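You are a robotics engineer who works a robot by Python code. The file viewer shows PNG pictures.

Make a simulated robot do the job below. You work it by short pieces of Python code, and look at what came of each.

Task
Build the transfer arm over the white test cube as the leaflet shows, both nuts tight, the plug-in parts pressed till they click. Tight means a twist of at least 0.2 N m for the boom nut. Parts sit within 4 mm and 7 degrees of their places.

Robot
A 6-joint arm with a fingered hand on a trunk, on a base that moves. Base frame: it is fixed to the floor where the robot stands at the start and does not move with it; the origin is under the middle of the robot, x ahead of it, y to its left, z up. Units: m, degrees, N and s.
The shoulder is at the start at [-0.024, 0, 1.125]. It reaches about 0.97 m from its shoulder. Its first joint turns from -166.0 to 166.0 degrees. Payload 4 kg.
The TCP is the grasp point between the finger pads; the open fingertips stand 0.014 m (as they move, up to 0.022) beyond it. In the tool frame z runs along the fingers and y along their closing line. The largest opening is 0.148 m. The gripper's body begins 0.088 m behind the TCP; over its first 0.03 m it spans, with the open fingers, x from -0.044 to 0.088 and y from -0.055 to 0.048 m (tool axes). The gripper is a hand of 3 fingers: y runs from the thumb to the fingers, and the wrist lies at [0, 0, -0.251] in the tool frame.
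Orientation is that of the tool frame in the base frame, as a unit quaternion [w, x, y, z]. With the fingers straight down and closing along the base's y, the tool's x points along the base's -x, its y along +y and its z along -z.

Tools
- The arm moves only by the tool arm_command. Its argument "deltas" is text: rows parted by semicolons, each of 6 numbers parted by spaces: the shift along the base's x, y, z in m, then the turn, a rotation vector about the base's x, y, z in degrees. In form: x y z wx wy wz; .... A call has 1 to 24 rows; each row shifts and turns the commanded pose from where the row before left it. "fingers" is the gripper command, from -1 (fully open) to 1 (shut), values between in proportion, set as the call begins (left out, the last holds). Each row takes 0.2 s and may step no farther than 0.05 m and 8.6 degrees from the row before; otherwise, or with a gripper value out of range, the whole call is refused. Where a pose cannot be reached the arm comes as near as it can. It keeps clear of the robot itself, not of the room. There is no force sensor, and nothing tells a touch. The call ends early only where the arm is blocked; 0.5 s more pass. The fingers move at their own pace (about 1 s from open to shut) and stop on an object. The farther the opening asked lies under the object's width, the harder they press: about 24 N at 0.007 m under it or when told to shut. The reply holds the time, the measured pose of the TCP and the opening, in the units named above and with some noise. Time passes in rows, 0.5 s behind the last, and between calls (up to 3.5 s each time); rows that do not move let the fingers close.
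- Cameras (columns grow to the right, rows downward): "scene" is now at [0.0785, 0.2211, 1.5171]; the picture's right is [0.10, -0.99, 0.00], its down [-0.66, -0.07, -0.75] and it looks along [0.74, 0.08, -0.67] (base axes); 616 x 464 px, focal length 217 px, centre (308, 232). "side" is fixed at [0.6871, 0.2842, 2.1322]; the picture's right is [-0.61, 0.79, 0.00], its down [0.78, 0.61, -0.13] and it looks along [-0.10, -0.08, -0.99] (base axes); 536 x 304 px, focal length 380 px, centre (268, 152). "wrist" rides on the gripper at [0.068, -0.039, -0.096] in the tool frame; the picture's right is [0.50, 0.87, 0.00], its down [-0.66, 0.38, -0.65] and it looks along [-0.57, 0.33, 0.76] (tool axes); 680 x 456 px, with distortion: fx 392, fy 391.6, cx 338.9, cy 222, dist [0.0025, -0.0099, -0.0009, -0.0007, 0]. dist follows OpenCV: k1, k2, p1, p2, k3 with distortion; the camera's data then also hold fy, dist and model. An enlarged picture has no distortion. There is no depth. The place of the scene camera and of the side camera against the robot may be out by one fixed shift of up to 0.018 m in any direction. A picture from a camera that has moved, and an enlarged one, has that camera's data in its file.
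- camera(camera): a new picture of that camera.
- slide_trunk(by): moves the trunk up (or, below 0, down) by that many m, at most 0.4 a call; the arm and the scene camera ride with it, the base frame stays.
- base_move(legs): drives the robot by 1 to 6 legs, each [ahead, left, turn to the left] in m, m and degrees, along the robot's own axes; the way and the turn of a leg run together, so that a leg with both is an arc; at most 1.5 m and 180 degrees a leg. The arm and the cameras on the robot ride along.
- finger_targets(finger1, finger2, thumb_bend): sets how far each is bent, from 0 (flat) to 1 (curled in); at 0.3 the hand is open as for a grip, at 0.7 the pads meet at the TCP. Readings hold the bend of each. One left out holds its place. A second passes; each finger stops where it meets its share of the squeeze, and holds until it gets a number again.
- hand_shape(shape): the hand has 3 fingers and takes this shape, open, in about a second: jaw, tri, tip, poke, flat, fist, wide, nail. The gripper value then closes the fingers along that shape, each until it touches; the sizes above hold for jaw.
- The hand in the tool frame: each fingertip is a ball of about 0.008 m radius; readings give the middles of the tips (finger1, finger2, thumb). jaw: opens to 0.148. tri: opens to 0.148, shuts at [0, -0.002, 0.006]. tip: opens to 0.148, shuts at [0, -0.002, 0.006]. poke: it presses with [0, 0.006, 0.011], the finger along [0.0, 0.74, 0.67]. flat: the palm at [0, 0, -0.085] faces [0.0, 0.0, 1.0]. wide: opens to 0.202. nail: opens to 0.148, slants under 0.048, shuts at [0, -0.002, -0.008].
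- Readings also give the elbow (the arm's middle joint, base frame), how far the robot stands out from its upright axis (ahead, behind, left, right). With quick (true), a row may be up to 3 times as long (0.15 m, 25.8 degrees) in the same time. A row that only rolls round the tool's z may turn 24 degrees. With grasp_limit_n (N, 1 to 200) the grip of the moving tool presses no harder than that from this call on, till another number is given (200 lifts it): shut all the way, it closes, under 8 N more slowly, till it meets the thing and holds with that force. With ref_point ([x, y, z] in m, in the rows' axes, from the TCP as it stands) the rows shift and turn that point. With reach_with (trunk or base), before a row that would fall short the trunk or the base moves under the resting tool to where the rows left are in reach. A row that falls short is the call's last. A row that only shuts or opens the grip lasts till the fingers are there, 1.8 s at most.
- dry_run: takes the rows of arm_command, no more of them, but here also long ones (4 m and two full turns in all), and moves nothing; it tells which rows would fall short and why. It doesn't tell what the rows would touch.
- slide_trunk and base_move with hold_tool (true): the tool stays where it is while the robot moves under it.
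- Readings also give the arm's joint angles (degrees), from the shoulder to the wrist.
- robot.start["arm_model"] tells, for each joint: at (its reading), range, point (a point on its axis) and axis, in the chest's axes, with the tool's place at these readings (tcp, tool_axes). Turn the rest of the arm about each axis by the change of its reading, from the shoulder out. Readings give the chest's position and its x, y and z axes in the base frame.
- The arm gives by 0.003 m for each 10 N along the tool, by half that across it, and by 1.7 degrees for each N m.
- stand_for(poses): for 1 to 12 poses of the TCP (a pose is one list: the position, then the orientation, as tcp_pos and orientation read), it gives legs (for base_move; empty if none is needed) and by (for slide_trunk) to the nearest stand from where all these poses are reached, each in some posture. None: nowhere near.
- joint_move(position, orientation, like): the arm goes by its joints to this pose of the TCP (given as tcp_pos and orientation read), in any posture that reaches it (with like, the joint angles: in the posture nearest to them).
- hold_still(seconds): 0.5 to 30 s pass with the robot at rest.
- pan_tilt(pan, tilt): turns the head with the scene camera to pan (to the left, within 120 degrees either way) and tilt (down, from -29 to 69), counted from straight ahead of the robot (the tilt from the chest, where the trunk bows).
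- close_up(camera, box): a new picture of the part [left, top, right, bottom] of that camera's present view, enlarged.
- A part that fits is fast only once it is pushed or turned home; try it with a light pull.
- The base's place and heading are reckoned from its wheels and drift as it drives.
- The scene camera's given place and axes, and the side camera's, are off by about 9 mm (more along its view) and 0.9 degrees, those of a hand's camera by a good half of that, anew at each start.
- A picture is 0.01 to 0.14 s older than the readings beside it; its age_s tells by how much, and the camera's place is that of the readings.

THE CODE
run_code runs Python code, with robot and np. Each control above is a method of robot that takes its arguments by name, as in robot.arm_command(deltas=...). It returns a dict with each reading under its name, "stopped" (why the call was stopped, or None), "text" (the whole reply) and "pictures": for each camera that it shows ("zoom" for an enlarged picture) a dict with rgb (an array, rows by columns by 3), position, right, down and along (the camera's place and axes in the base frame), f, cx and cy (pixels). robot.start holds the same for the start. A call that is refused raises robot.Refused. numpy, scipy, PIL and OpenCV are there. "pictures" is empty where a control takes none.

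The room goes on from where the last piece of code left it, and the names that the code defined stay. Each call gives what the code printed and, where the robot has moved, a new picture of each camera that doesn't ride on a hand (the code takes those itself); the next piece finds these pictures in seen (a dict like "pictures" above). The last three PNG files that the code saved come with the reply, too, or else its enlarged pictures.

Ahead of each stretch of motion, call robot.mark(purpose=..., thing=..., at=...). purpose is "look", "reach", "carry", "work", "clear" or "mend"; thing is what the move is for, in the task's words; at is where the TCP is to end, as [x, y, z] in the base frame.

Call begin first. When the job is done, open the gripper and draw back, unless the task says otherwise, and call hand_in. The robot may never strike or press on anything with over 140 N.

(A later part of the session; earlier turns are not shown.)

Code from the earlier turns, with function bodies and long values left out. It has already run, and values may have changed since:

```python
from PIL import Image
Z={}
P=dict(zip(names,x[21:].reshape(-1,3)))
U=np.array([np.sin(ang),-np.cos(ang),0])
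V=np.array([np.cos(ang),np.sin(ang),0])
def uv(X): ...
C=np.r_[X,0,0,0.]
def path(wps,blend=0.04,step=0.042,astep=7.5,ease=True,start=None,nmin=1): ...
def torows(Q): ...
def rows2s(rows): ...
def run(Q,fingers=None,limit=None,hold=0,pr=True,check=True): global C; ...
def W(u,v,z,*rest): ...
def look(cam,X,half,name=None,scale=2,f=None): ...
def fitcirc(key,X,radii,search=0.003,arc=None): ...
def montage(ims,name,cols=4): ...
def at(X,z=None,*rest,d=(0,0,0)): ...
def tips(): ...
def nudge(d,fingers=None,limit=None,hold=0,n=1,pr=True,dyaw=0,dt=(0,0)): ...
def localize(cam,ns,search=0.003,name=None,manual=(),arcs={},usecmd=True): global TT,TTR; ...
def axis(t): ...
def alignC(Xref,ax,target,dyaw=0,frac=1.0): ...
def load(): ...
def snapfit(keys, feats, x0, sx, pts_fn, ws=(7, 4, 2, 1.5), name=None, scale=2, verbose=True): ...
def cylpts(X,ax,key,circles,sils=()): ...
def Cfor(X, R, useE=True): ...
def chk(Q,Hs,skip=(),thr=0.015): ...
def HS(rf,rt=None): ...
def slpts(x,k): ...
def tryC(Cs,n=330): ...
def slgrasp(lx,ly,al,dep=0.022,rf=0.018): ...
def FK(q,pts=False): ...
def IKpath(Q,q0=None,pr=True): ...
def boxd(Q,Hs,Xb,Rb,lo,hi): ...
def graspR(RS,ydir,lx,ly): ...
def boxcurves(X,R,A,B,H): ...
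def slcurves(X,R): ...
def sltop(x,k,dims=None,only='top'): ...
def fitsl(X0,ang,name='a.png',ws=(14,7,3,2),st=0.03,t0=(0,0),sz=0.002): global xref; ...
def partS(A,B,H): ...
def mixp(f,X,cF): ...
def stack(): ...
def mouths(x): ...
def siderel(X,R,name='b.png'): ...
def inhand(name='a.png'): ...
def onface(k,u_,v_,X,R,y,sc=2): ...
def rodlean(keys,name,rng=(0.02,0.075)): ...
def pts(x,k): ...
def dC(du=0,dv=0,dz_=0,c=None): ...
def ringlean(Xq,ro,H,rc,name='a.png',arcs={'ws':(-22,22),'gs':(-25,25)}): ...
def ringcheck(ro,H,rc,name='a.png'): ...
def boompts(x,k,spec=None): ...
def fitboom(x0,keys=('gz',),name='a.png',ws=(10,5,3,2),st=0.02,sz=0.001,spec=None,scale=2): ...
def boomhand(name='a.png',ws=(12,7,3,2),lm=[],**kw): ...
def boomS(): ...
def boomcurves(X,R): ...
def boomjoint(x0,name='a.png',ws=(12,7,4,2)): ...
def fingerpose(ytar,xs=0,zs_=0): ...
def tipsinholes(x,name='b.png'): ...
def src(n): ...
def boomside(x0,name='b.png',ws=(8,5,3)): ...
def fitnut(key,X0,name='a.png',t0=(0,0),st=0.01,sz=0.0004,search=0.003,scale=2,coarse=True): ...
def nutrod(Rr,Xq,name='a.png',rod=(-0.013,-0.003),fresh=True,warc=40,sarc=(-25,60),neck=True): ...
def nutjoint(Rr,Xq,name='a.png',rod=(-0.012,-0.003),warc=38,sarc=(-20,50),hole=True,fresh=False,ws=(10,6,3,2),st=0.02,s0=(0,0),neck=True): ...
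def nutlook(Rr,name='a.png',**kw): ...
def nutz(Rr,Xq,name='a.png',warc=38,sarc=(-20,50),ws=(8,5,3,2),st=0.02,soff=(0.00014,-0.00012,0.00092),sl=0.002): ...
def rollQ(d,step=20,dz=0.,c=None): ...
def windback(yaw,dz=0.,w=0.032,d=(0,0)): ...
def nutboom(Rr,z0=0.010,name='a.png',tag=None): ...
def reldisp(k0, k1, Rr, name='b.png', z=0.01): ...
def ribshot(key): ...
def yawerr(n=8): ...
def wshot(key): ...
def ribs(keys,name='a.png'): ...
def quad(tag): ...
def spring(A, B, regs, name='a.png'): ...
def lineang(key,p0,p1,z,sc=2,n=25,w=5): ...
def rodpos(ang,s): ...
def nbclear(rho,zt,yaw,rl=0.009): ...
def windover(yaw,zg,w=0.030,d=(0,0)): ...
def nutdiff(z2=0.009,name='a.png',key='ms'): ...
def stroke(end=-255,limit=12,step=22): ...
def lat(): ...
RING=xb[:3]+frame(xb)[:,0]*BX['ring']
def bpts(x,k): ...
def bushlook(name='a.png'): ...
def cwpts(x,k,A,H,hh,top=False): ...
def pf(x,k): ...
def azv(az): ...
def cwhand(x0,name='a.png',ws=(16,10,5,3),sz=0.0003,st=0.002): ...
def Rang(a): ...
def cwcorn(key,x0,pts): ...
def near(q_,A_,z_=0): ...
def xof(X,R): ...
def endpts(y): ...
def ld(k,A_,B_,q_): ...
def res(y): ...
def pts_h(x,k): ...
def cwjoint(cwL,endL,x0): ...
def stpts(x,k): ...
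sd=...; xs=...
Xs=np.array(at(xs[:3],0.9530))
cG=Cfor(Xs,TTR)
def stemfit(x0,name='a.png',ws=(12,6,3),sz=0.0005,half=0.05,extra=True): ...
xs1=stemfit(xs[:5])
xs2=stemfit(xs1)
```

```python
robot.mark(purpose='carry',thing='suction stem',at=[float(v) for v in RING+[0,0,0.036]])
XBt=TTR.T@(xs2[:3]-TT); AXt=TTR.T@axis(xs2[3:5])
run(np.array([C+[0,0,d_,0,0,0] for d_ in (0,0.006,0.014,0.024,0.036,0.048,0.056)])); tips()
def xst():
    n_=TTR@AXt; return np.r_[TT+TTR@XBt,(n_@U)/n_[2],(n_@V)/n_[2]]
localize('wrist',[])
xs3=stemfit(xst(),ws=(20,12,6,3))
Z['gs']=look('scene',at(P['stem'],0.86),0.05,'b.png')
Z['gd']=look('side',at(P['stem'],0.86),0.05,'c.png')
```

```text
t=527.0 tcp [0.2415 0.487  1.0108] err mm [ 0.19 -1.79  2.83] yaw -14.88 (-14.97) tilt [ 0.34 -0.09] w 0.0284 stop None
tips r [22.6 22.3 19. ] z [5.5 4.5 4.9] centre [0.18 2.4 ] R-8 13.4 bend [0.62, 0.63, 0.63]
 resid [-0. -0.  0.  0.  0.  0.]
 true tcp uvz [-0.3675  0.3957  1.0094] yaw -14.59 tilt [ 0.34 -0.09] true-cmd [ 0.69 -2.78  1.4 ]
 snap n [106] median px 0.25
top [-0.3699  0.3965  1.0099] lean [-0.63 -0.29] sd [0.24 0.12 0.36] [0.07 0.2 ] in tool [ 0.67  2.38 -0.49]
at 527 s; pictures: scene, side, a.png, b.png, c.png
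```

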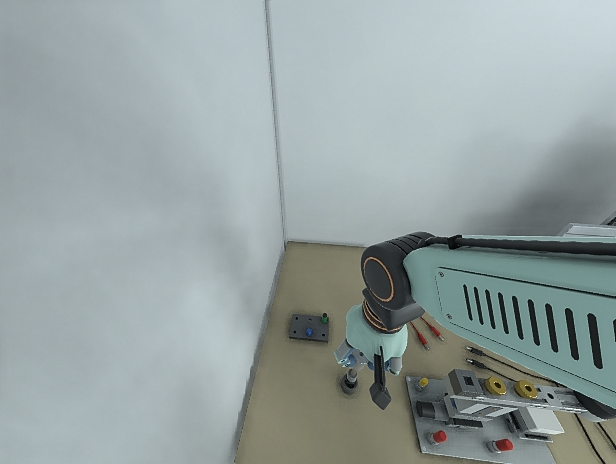

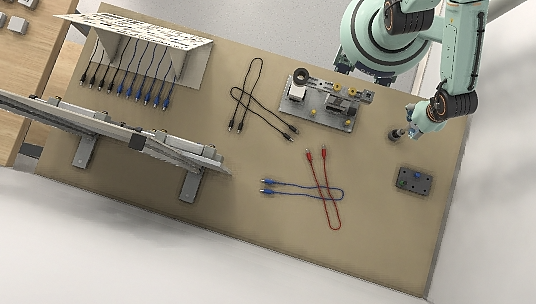

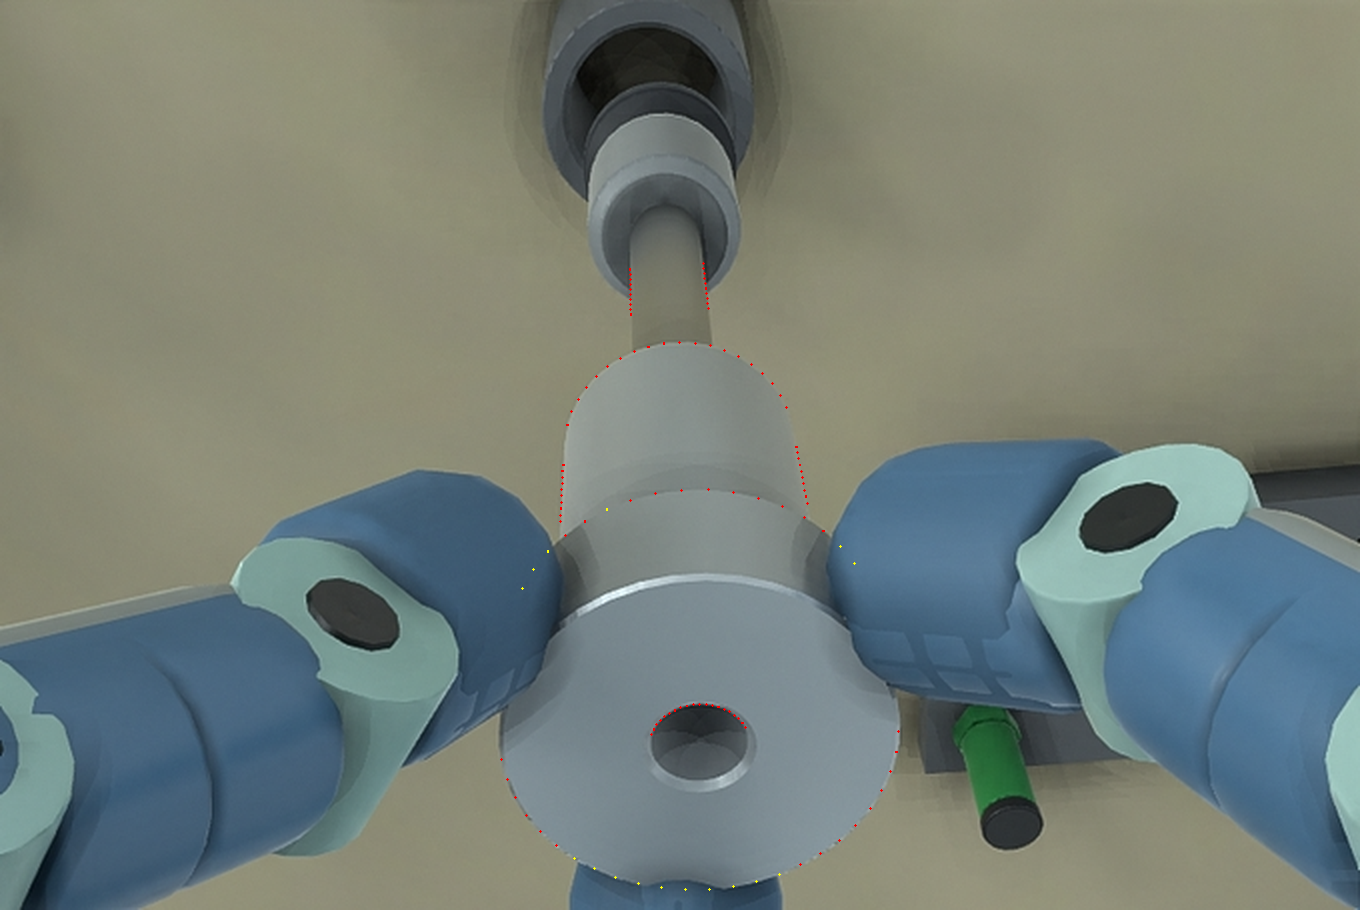

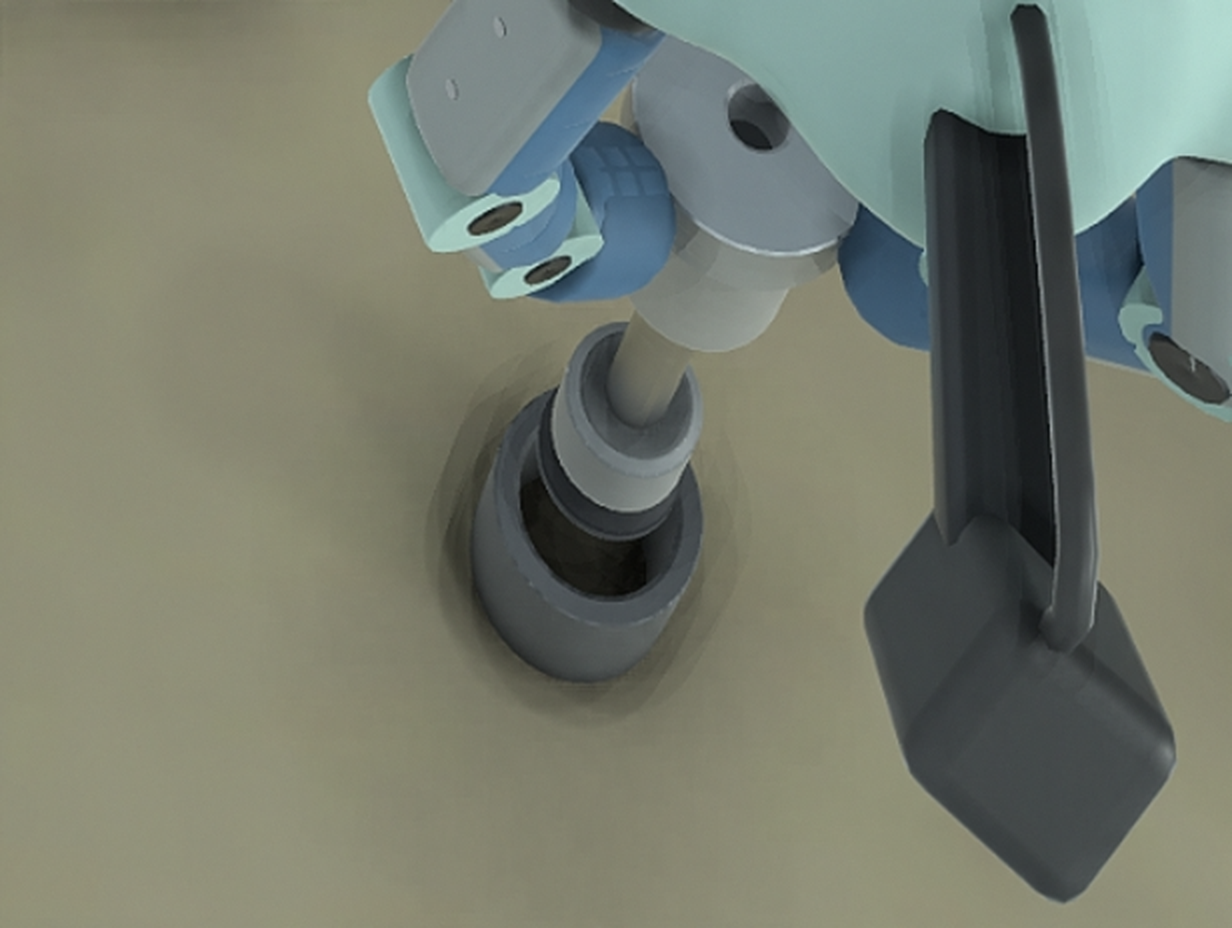

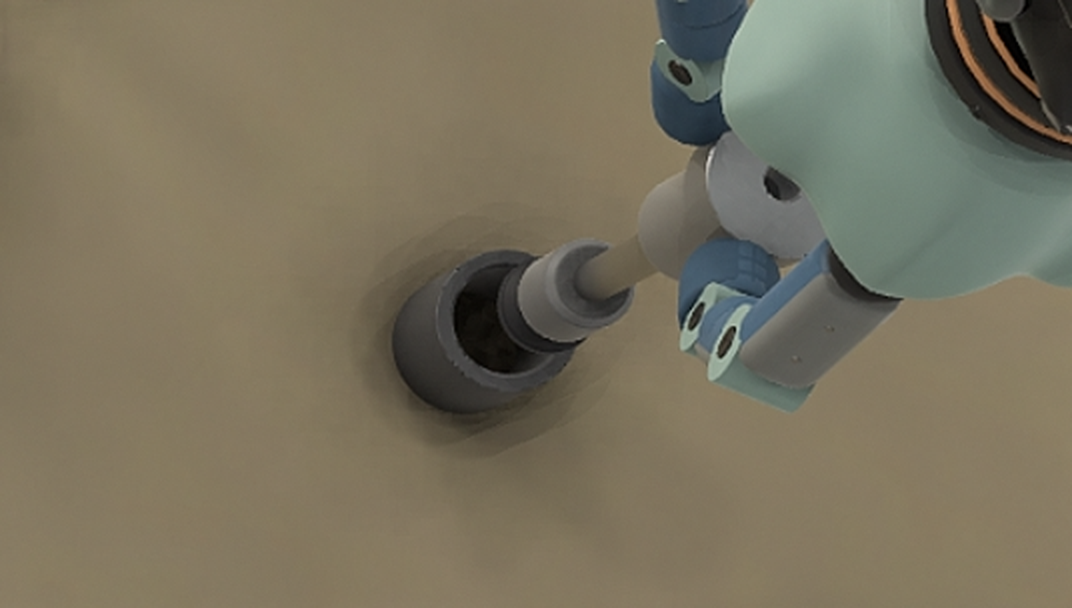

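```python
def stpts(x,k):
    X=x[:3].copy()
    if k=='gs': X=X+x[9:12]
    if k=='gd': X=X+x[12:15]
    cs=[(-0.0525,0.01273,-70,70),(-0.1492,x[5],-55,55),(-x[7],x[6],-60,60),(-x[8],x[6],85,125),(-x[8],x[6],-125,-85)]
    ss=[(-0.09,-0.105,0.005)] if k!='gs' else []
    if k=='gw': cs+=[(-0.0003,0.0169,90,270),(-0.0005,0.0042,-70,70),(-0.0137,0.0169,-60,60)]; ss+=[(-0.036,-0.048,0.01273)]
    if k=='gs': cs+=[(-0.0003,0.0169,-60,60),(-0.0137,0.0169,-30,40)]
    if k=='gd': cs+=[(-0.0003,0.0169,-60,20)]
    return cylpts(X,axis(x[3:5]),k,cs,ss)
xs4,sd=snapfit(['gw','gs','gd'],None,np.r_[xs3,0.0122,0.0113,0.136,0.118,np.zeros(6)],np.r_[.002,.002,.001,.03,.03,.001,.001,.005,.005,[.001]*6],stpts,ws=(12,8,4,3),name='a.png',scale=1.3)
print(uv(xs4[:3]),np.degrees(xs4[3:5]),np.round(xs4[5:]*1e3,2),np.round(sd[3:5]*57.3,2))
```

```text
snap n [149, 73, 88] median px 0.25
[-0.3698  0.3965  1.01  ] [-0.5602 -0.3093] [ 11.77  11.01 136.38 129.68   0.35   0.04   0.67   0.19   0.42  -0.14] [0.05 0.05]
at 527 s; pictures: none, as the robot has not moved
```

View /tmp/a.png

```text
The path /tmp/a.png does not exist. Please provide a valid path.
```

```python
Image.open('a.png').save('b.png')
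RING=np.array(W(0.0057,0.3616,1.011)); ZB=1.033; SL=0.1497
cF=alignC(xs4[:3],axis(xs4[3:5]),at(RING,ZB+SL+0.012),dyaw=20)
c1=C+(cF-C)*np.array([.08,.08,.8,.15,.5,.5]); c2=C+(cF-C)*np.array([.3,.3,1.1,.4,1,1]); c3=C+(cF-C)*np.array([.85,.85,1.1,.9,1,1])
Q=path([c1,c2,c3,cF],blend=0.05,step=0.04)
XBt=TTR.T@(xs4[:3]-TT); AXt=TTR.T@axis(xs4[3:5])
Hs=np.vstack([HS(0.022),[np.r_[XBt-AXt*s__,0.0125] for s__ in np.linspace(0.02,SL-0.0125,8)]])
chk(Q,Hs,skip=('stem',),thr=0.035); IKpath(Q); print(np.round(cF,3)); print(robot.dry_run(deltas=rows2s(torows(Q)))['text'])
```

```text
15 rows; near {'cw': 24.5, 'cup': 19.7, 'boom': 33.4, 'nutL': 30.2, 'nutR': 29.9, 'bushB': 11.4}
 min [ -26.  -24.  100.   -5.   51. -126.] max [ 51.  -9. 130.   7.  87. -26.   0.] end [  51.   -9.  100.    7.   84. -126.]
[0.341 0.125 1.193 5.031 0.069 0.593]
every row is in reach
fingertips at the last pose, as now bent (base frame): [[0.322, 0.131, 1.187], [0.361, 0.134, 1.188], [0.345, 0.102, 1.188]]
at 527 s; pictures: scene, side
```

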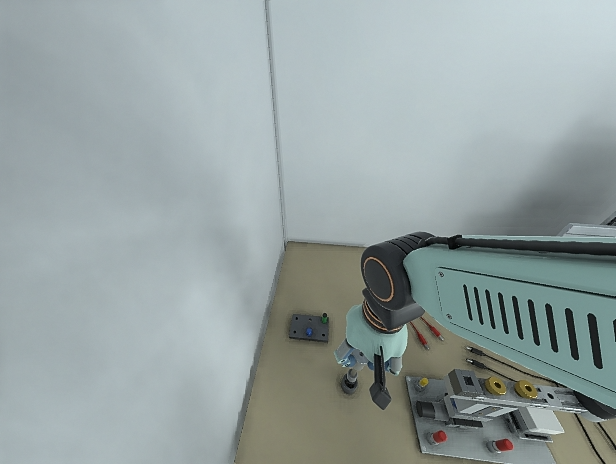

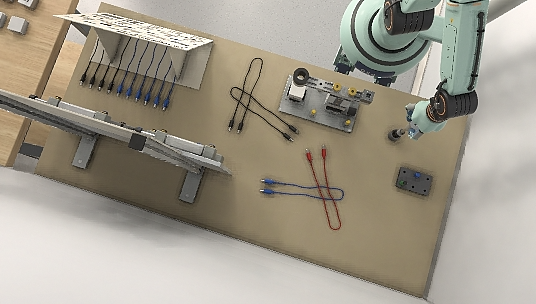

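```python
run(Q); tips()
localize('wrist',[])
xs5=stemfit(xst(),ws=(16,8,4,3))
BT=np.array(at(RING,ZB))
Z['gb']=look('wrist',BT+[0,0,0.01],0.03,'b.png')
Z['gs']=look('scene',BT+[0,0,0.0],0.05,'c.png')
```

```text
t=530.5 tcp [0.3426 0.1207 1.1927] err mm [ 1.56 -4.33 -0.08] yaw 4.93 (5.03) tilt [0.18 0.88] w 0.0283 stop None
tips r [22.5 21.9 19. ] z [4.8 6.3 4.9] centre [0.34 2.21] R-8 13.22 bend [0.62, 0.62, 0.63]
 resid [0. 0. 0. 0. 0. 0.]
 true tcp uvz [0.0091 0.362  1.1927] yaw 5.22 tilt [0.17 0.88] true-cmd [ 1.39 -3.58 -0.04]
 snap n [107] median px 0.24
top [0.0068 0.3624 1.1933] lean [-0.14  1.05] sd [0.16 0.14 0.27] [0.09 0.17] in tool [ 0.19  2.33 -0.56]
at 530 s; pictures: scene, side, a.png, b.png, c.png
```

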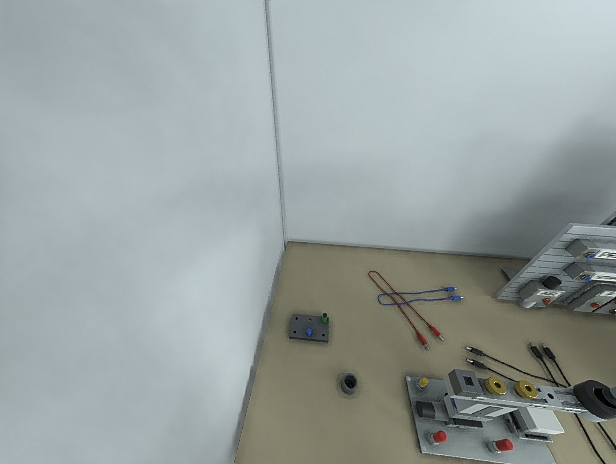

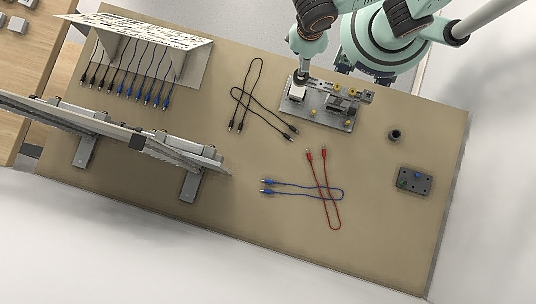

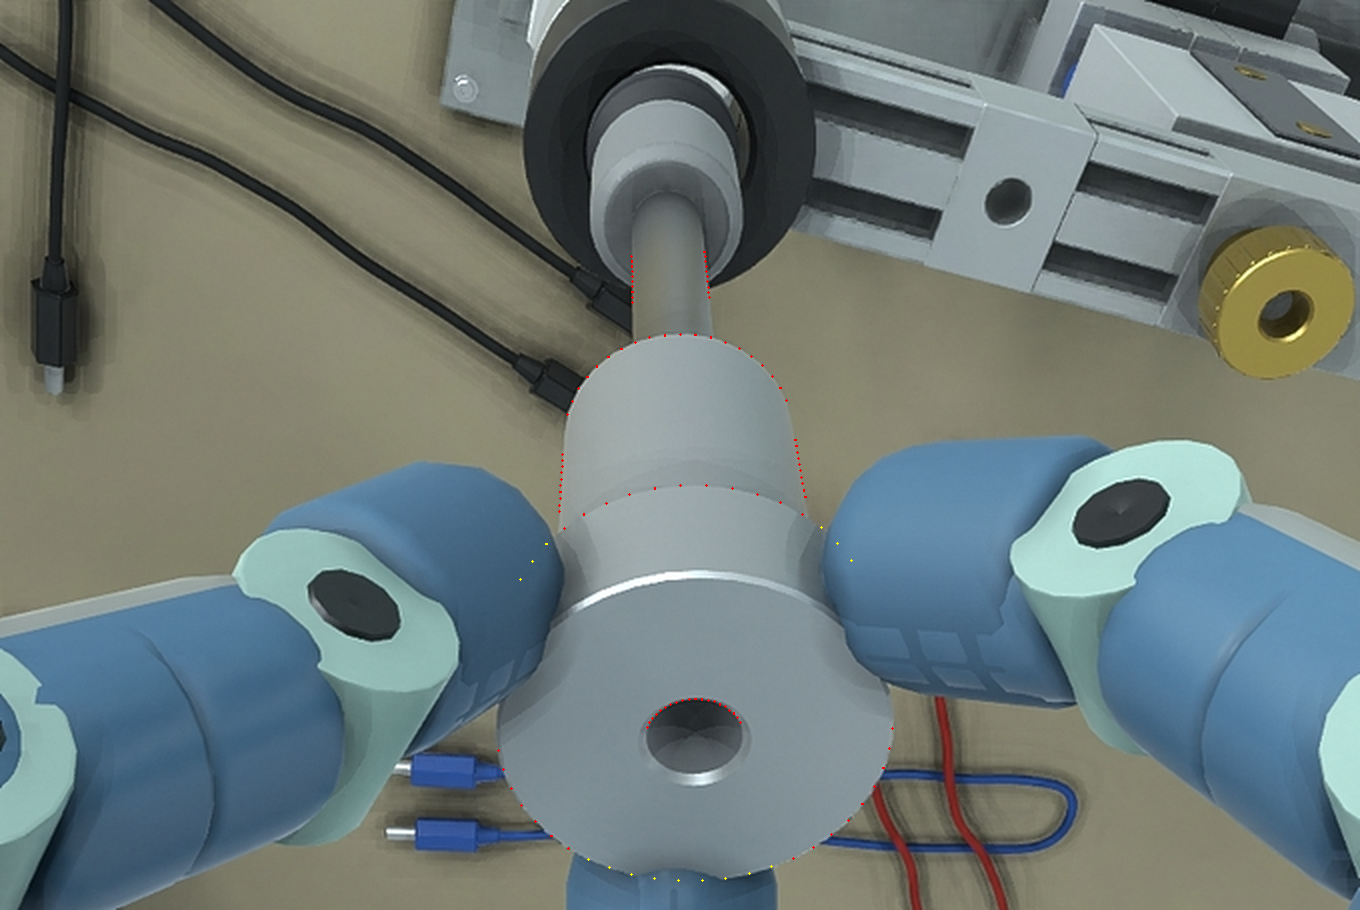

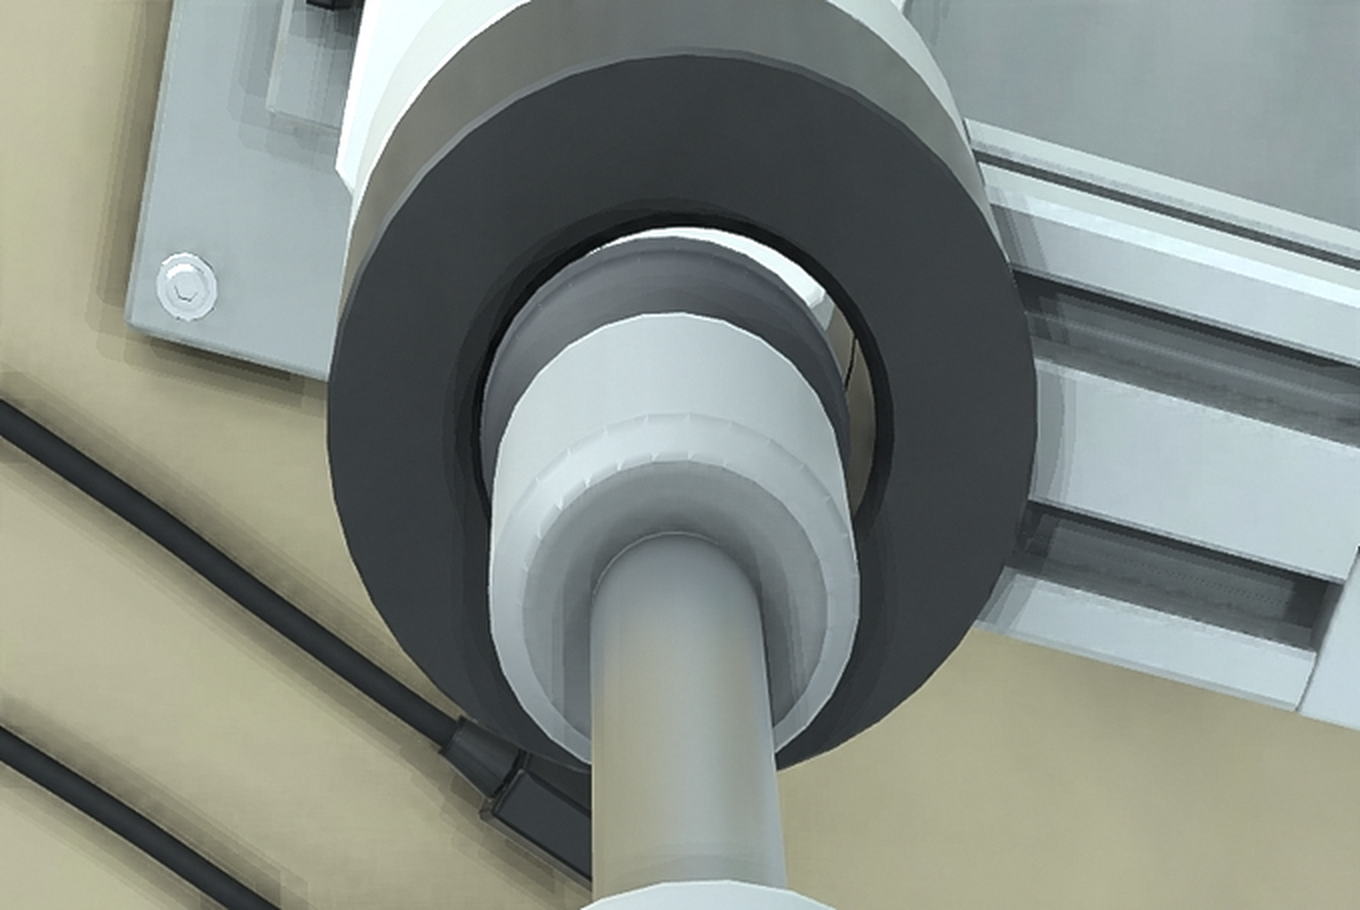

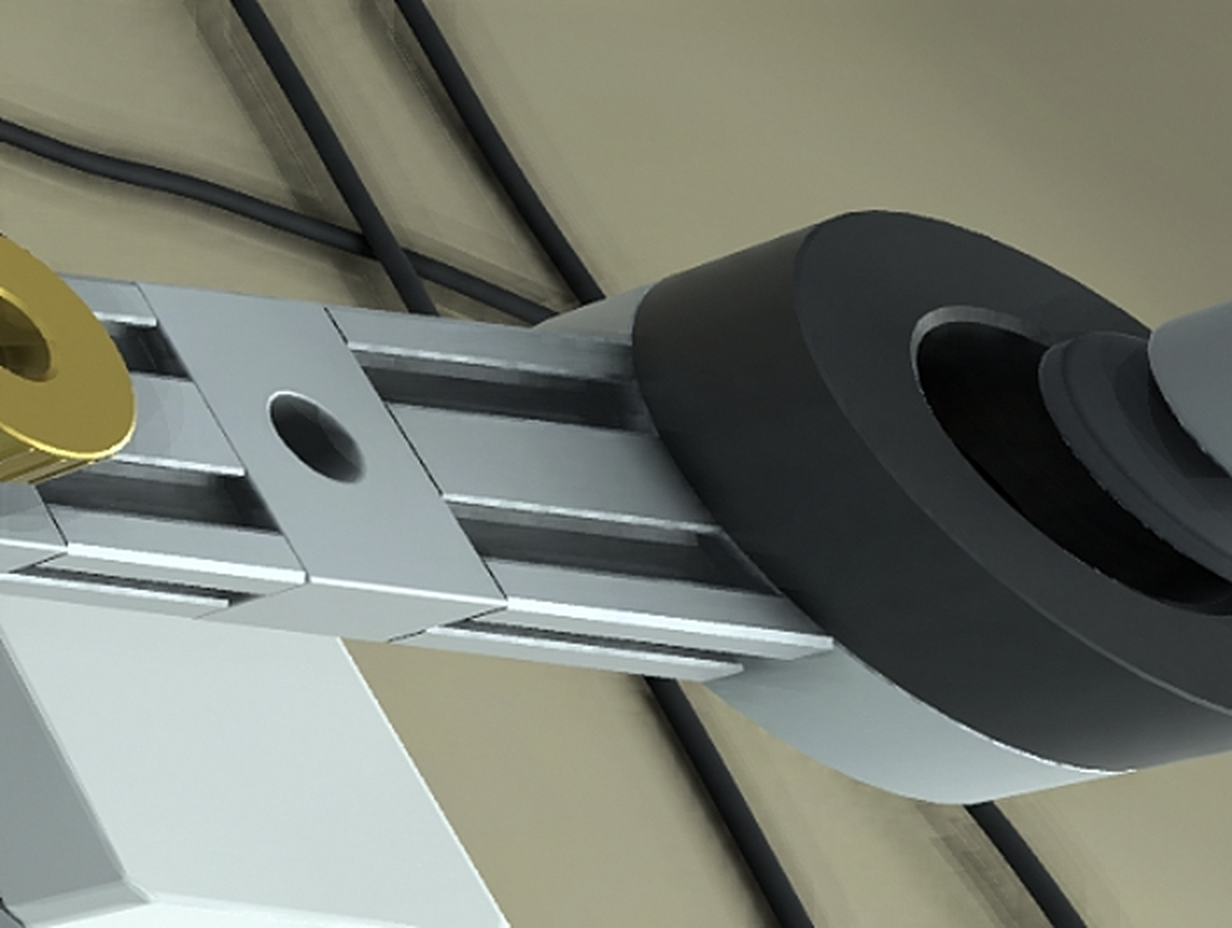

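```python
Z['gd']=look('side',BT+[0,0,0.06],0.05)
def sbpts(x,k):
    off=x[8:11] if k=='gs' else (x[11:14] if k=='gd' else 0)
    X=x[:3]+off; Bc=x[5:8]+off; ax=axis(x[3:5]); up=np.array([0,0,1.])
    if k=='gw': return cylpts(X,ax,k,[(-0.0525,0.01273,-70,70),(-0.0003,0.0169,90,270),(-0.0005,0.0042,-70,70),(-0.0137,0.0169,-60,60)],[(-0.036,-0.048,0.01273),(-0.09,-0.105,0.005)])
    if k=='gb': return cylpts(X,ax,k,[(-0.1492,x[14],-70,70),(-0.1364,x[15],-60,60)],[(-0.09,-0.105,0.005),(-0.122,-0.134,x[15])])+cylpts(Bc,up,k,[(-0.0003,0.0239,-150,150),(-0.0012,0.0129,0,60)])
    if k=='gs': return cylpts(X,ax,k,[(-0.1492,x[14],-95,40)])+cylpts(Bc,up,k,[(-0.0003,0.0239,-150,40),(-0.0012,0.0129,-160,-100)])
    if k=='gd': return cylpts(X,ax,k,[(-0.0525,0.01273,-70,70),(-0.1492,x[14],-55,55),(-0.1364,x[15],-60,60)],[(-0.085,-0.105,0.005),(-0.036,-0.048,0.01273)])+cylpts(Bc,up,k,[(-0.0003,0.0239,-130,130)])
y5,sd=snapfit(['gw','gb','gs','gd'],None,np.r_[xs5,BT,np.zeros(6),0.0118,0.011],np.r_[.002,.002,.001,.03,.03,.003,.003,.0007,[.0015]*6,.0005,.0005],sbpts,ws=(16,8,4,3),name='a.png',scale=1.0)
foot=y5[:3]-axis(y5[3:5])*SL
print('top',uv(y5[:3]),'lean',np.degrees(y5[3:5]),'bush',uv(y5[5:8]),'foot-bush',uv(foot-y5[5:8])*1e3,np.round(y5[8:]*1e3,2))
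im=Image.open('a.png'); w_=im.width//4; montage([im.crop((i*w_,0,(i+1)*w_,im.height)) for i in range(4)],'a.png',2)
```

```text
snap n [107, 127, 52, 95] median px 0.28
top [0.0068 0.3624 1.1934] lean [-0.1447  0.9623] bush [0.0051 0.3625 1.0365] foot-bush [ 2.1008 -2.6567  7.1358] [-0.72 -0.39 -0.79 -0.4  -0.04 -0.85 11.81 11.01]
at 530 s; pictures: a.png
```

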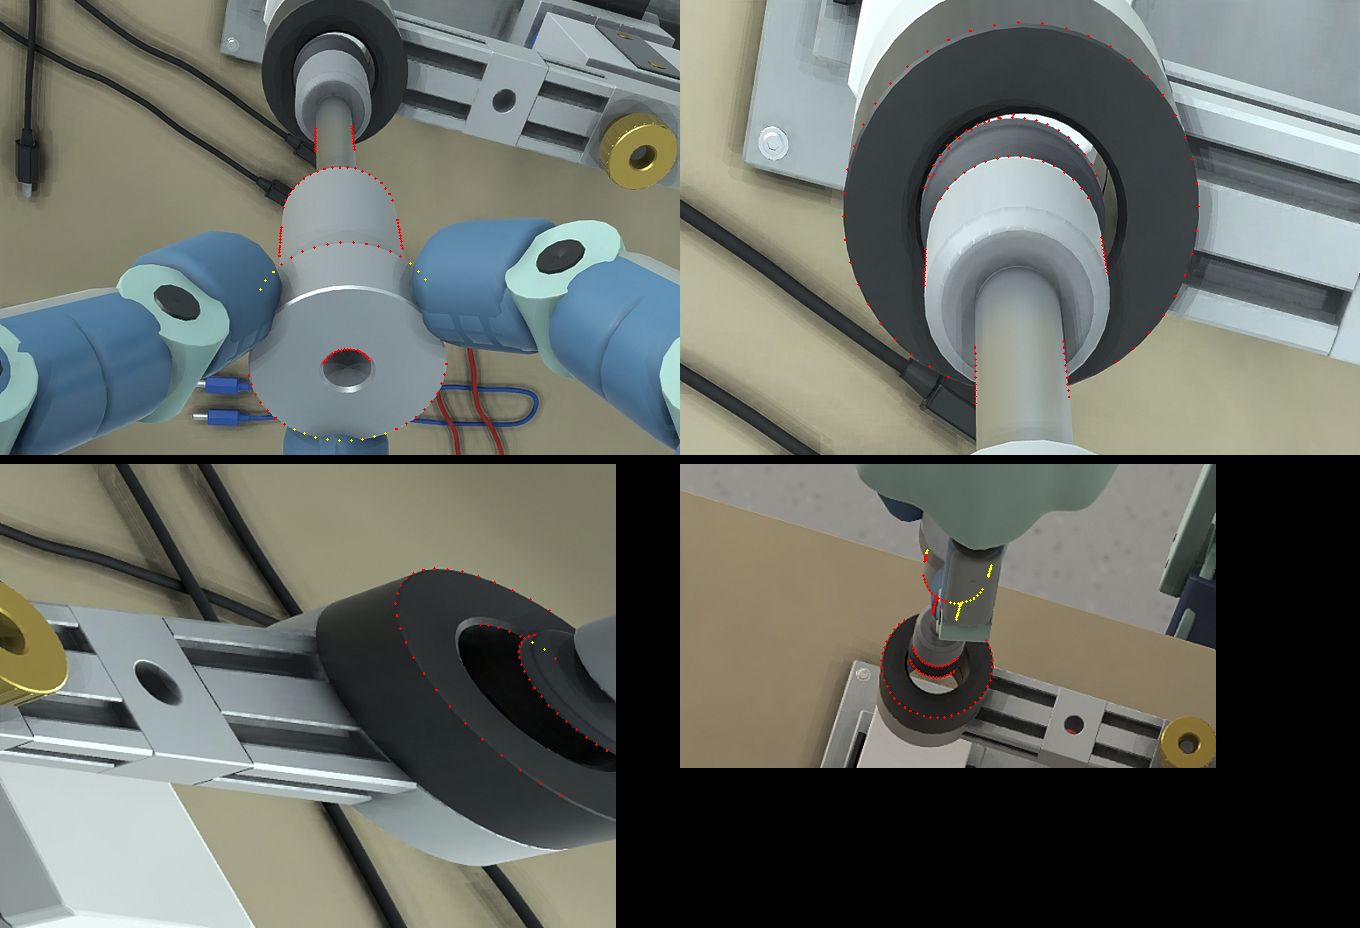

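```python
cA=alignC(foot,axis(y5[3:5]),y5[5:8]+[0,0,0.003]-0.0002*U)
print(np.round(cA-C,4))
run(np.array([C,C+(cA-C)*[.7,.7,.4,.7,.7,.7],cA]))
XBt=None
def sbfit(y0,name='a.png',keys=('gw','gb','gs','gd'),ws=(12,8,4,3)):
    Z['gw']=look('wrist',y0[:3]-[0,0,0.05],0.05); Z['gb']=look('wrist',BT+[0,0,0.01],0.03); Z['gs']=look('scene',BT,0.05); Z['gd']=look('side',BT+[0,0,0.05],0.05)
    y,sd=snapfit(list(keys),None,y0,np.r_[.002,.002,.001,.03,.03,.003,.003,.0007,[.0015]*6,.0001,.0001],sbpts,ws=ws,name=name,scale=1.0)
    foot=y[:3]-axis(y[3:5])*SL
    print('top',uv(y[:3]),'lean',np.degrees(y[3:5]),'bush',uv(y[5:8]),'foot-bush',uv(foot-y[5:8])*1e3,np.round(y[8:]*1e3,2))
    im=Image.open(name); w_=im.width//len(keys); montage([im.crop((i*w_,0,(i+1)*w_,im.height)) for i in range(len(keys))],name,2); return y
XBt=TTR.T@(y5[:3]-TT); AXt=TTR.T@axis(y5[3:5])
localize('wrist',[])
y6=y5.copy(); y6[:5]=xst(); y6[5:8]=BT+[0,0,0.002]; y6[8:14]=0
y6=sbfit(y6)
```

```text
[-0.0005  0.0019 -0.0041  0.003   0.4727 -0.8504]
t=531.2 tcp [0.3425 0.1236 1.1883] err mm [ 1.99 -3.27 -0.33] yaw 4.77 (5.03) tilt [ 0.41 -0.06] w 0.0283 stop None
 resid [ 0.  0. -0.  0.  0.  0.]
 true tcp uvz [0.0071 0.3629 1.1888] yaw 5.06 tilt [ 0.41 -0.05] true-cmd [ 2.07 -3.24  0.18]
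 snap n [107, 127, 49, 101] median px 0.26
top [0.0048 0.3633 1.1894] lean [-0.2275  0.0077] bush [0.0058 0.3615 1.0357] foot-bush [-0.4081  1.8014  4.0668] [ 0.29  0.28 -0.35  0.14  0.87 -0.71 11.79 11.03]
at 531 s; pictures: scene, side, a.png
```

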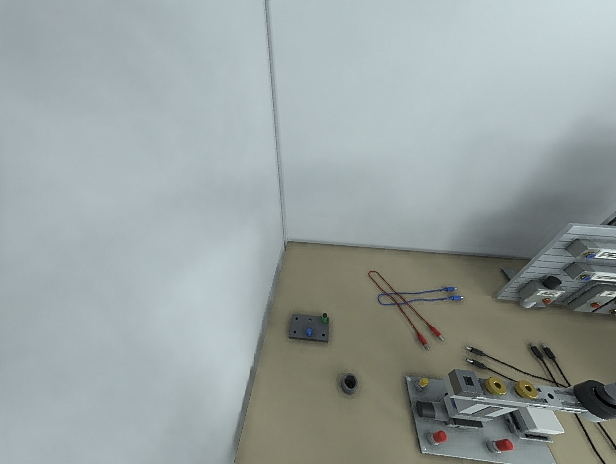

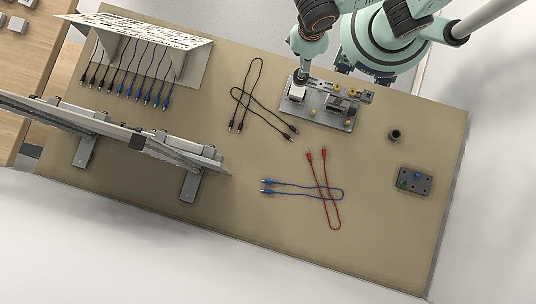

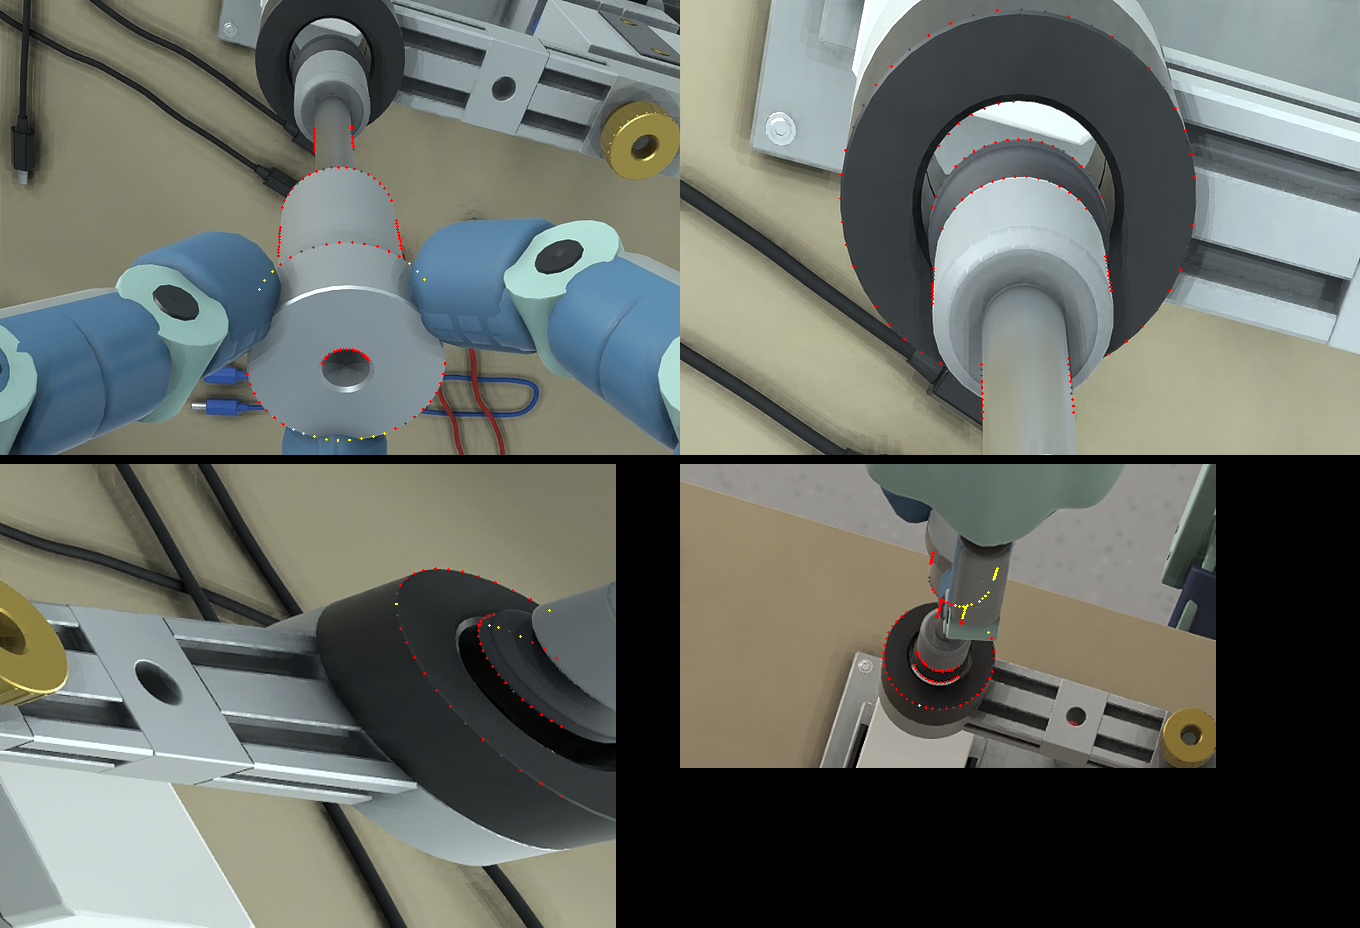

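```python
XBt=TTR.T@(y6[:3]-TT); AXt=TTR.T@axis(y6[3:5])
c1=dC(0.0002,-0.0014,-0.0015)
run(np.array([C,c1]+[c1-[0,0,d_,0,0,0] for d_ in (0.002,0.005,0.009,0.014,0.02,0.025)])); load(); tips()
localize('wrist',[])
xs7=stemfit(xst(),ws=(10,6,3))
Z['gb']=look('wrist',BT+[0,0,0.01],0.03,'b.png'); Z['gd']=look('side',BT+[0,0,0.03],0.05,'c.png')
c,r=fitcirc('gb',BT+[0,0,0.002],[0.0239],0.004); print(uv(c),r)
print('axis at bush',uv(xs7[:3]-axis(xs7[3:5])*(xs7[2]-c[2])-c)*1e3)
```

```text
t=533.0 tcp [0.3416 0.1234 1.1642] err mm [ 2.33 -2.78  2.12] yaw 4.82 (5.03) tilt [ 0.56 -0.08] w 0.0281 stop None
z give mm 0.6 (~2 N)
tips r [22.2 22.4 19. ] z [5.  5.9 4.9] centre [-0.16  2.23] R-8 13.23 bend [0.62, 0.62, 0.63]
 resid [-0.  0. -0.  0.  0.  0.]
 true tcp uvz [0.0069 0.3612 1.1633] yaw 5.11 tilt [ 0.56 -0.08] true-cmd [ 1.6  -2.99  1.23]
 snap n [107] median px 0.22
top [0.0047 0.3618 1.1639] lean [-0.13  0.07] sd [0.17 0.15 0.28] [0.09 0.17] in tool [-0.01  2.32 -0.54]
[0.0049 0.3618 1.035 ] [np.float64(0.02398)]
axis at bush [ 0.0586 -0.1627  0.0004]
at 533 s; pictures: scene, side, a.png, b.png, c.png
```

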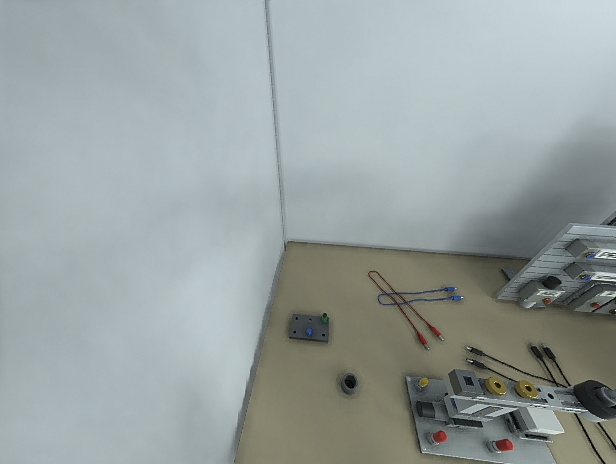

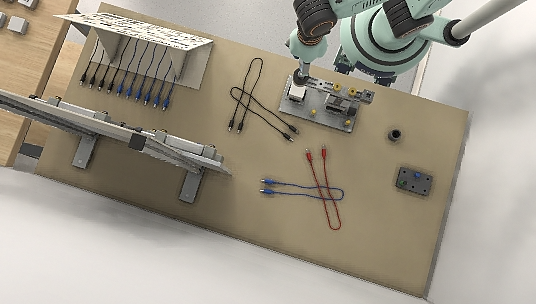

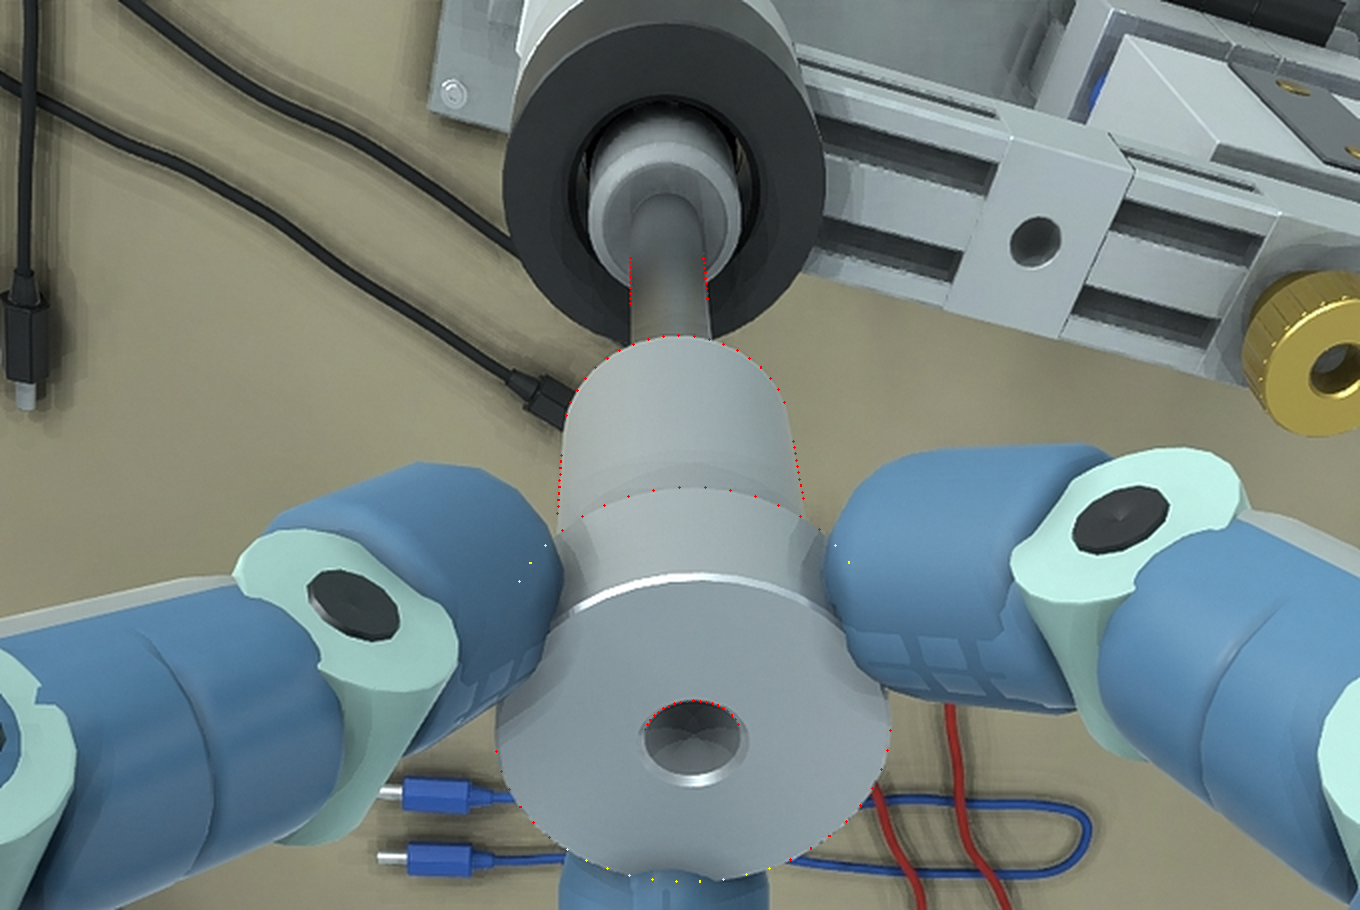

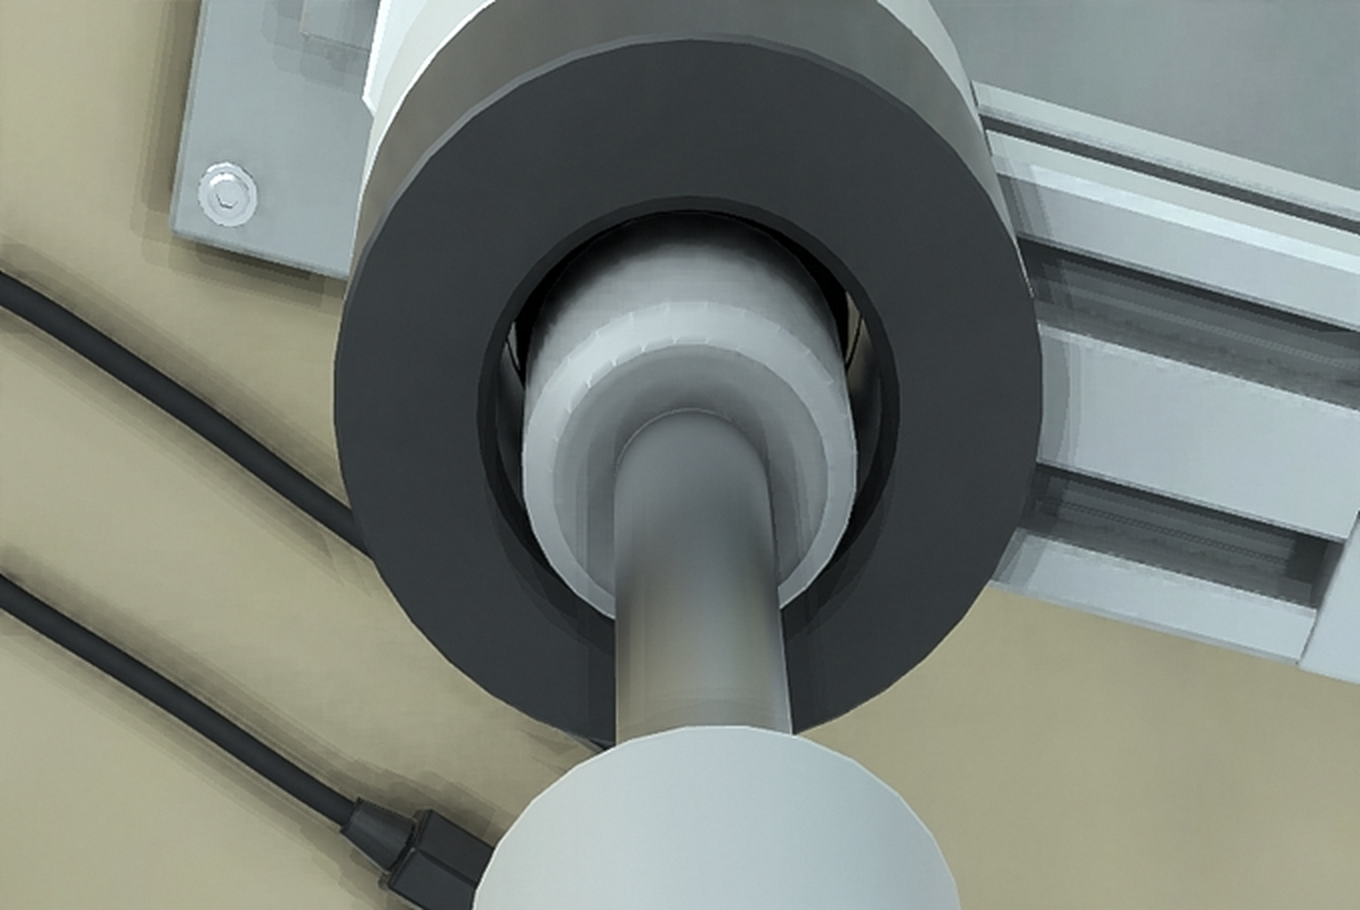

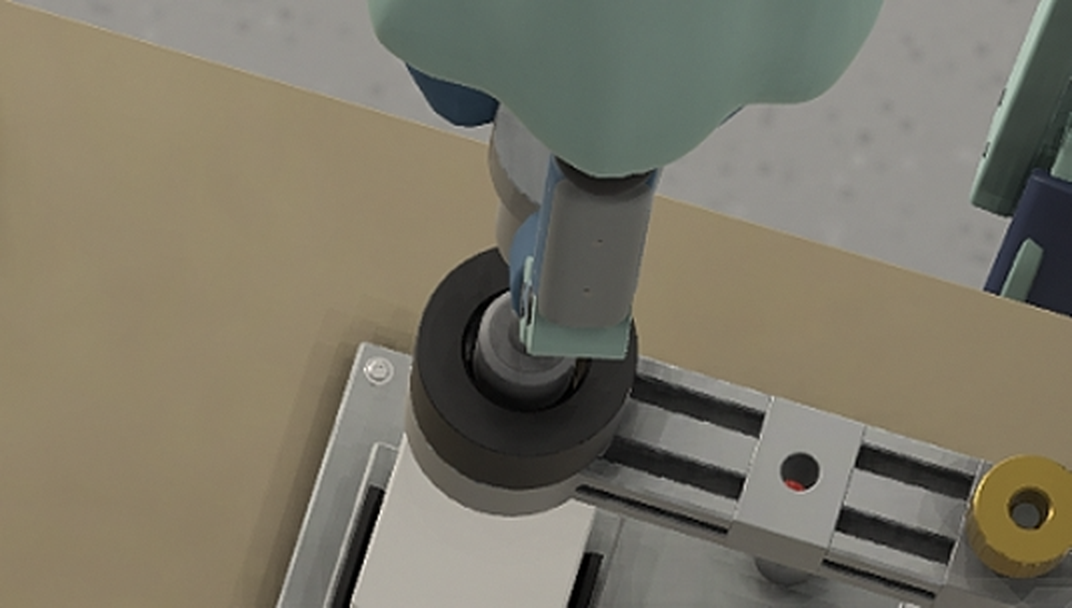

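```python
XBt=TTR.T@(xs7[:3]-TT); AXt=TTR.T@axis(xs7[3:5])
run(np.array([C-[0,0,d_,0,0,0] for d_ in (0,0.007,0.016,0.026,0.037,0.048,0.059,0.067,0.072)])); load(); tips()
localize('wrist',[])
def sb2(x,k):
    off=x[8:11] if k=='gs' else 0
    X=x[:3]+off; Bc=x[5:8]+off; ax=axis(x[3:5]); up=np.array([0,0,1.])
    if k=='gw': return cylpts(X,ax,k,[(-0.0525,0.01273,-70,70),(-0.0003,0.0169,90,270),(-0.0005,0.0042,-70,70),(-0.0137,0.0169,-60,60)],[(-0.036,-0.048,0.01273)])+cylpts(Bc,up,k,[(-0.0003,0.0240,-120,120)])
    if k=='gs': return cylpts(X,ax,k,[(-0.0525,0.01273,-85,40)])+cylpts(Bc,up,k,[(-0.0003,0.024,-130,40)])
def sb2fit(y0):
    Z['gw']=look('wrist',y0[:3]-[0,0,0.035],0.04); Z['gs']=look('scene',BT,0.05)
    y,sd=snapfit(['gw','gs'],None,y0,np.r_[.002,.002,.001,.02,.02,.003,.003,.001,[.0015]*3],sb2,ws=(14,8,4,3),name='a.png',scale=1.5)
    bb=y[:3]-axis(y[3:5])*0.0525
    print('top',uv(y[:3]),'lean',np.degrees(y[3:5]),'bush',uv(y[5:8]),'body-bush',uv(bb-y[5:8])*1e3,np.round(y[8:]*1e3,2)); return y
y8=sb2fit(np.r_[xst(),BT+[0,0,0.0015],0,0,0])
```

```text
t=534.8 tcp [0.3408 0.1229 1.0918] err mm [ 1.49 -3.27  1.67] yaw 4.83 (5.03) tilt [0.57 0.06] w 0.0281 stop None
z give mm 0.6 (~2 N)
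tips r [22.2 21.3 19. ] z [5.  6.4 4.9] centre [0.51 1.83] R-8 12.84 bend [0.62, 0.62, 0.63]
 resid [0. 0. 0. 0. 0. 0.]
 true tcp uvz [0.0068 0.3612 1.0913] yaw 5.12 tilt [0.57 0.06] true-cmd [ 1.59 -2.9   1.18]
 snap n [114, 41] median px 0.32
top [0.0044 0.362  1.0915] lean [-0.1585  0.1869] bush [0.0047 0.3617 1.0365] body-bush [-0.1233  0.0743  2.506 ] [ 0.17 -0.59 -0.72]
at 535 s; pictures: scene, side
```

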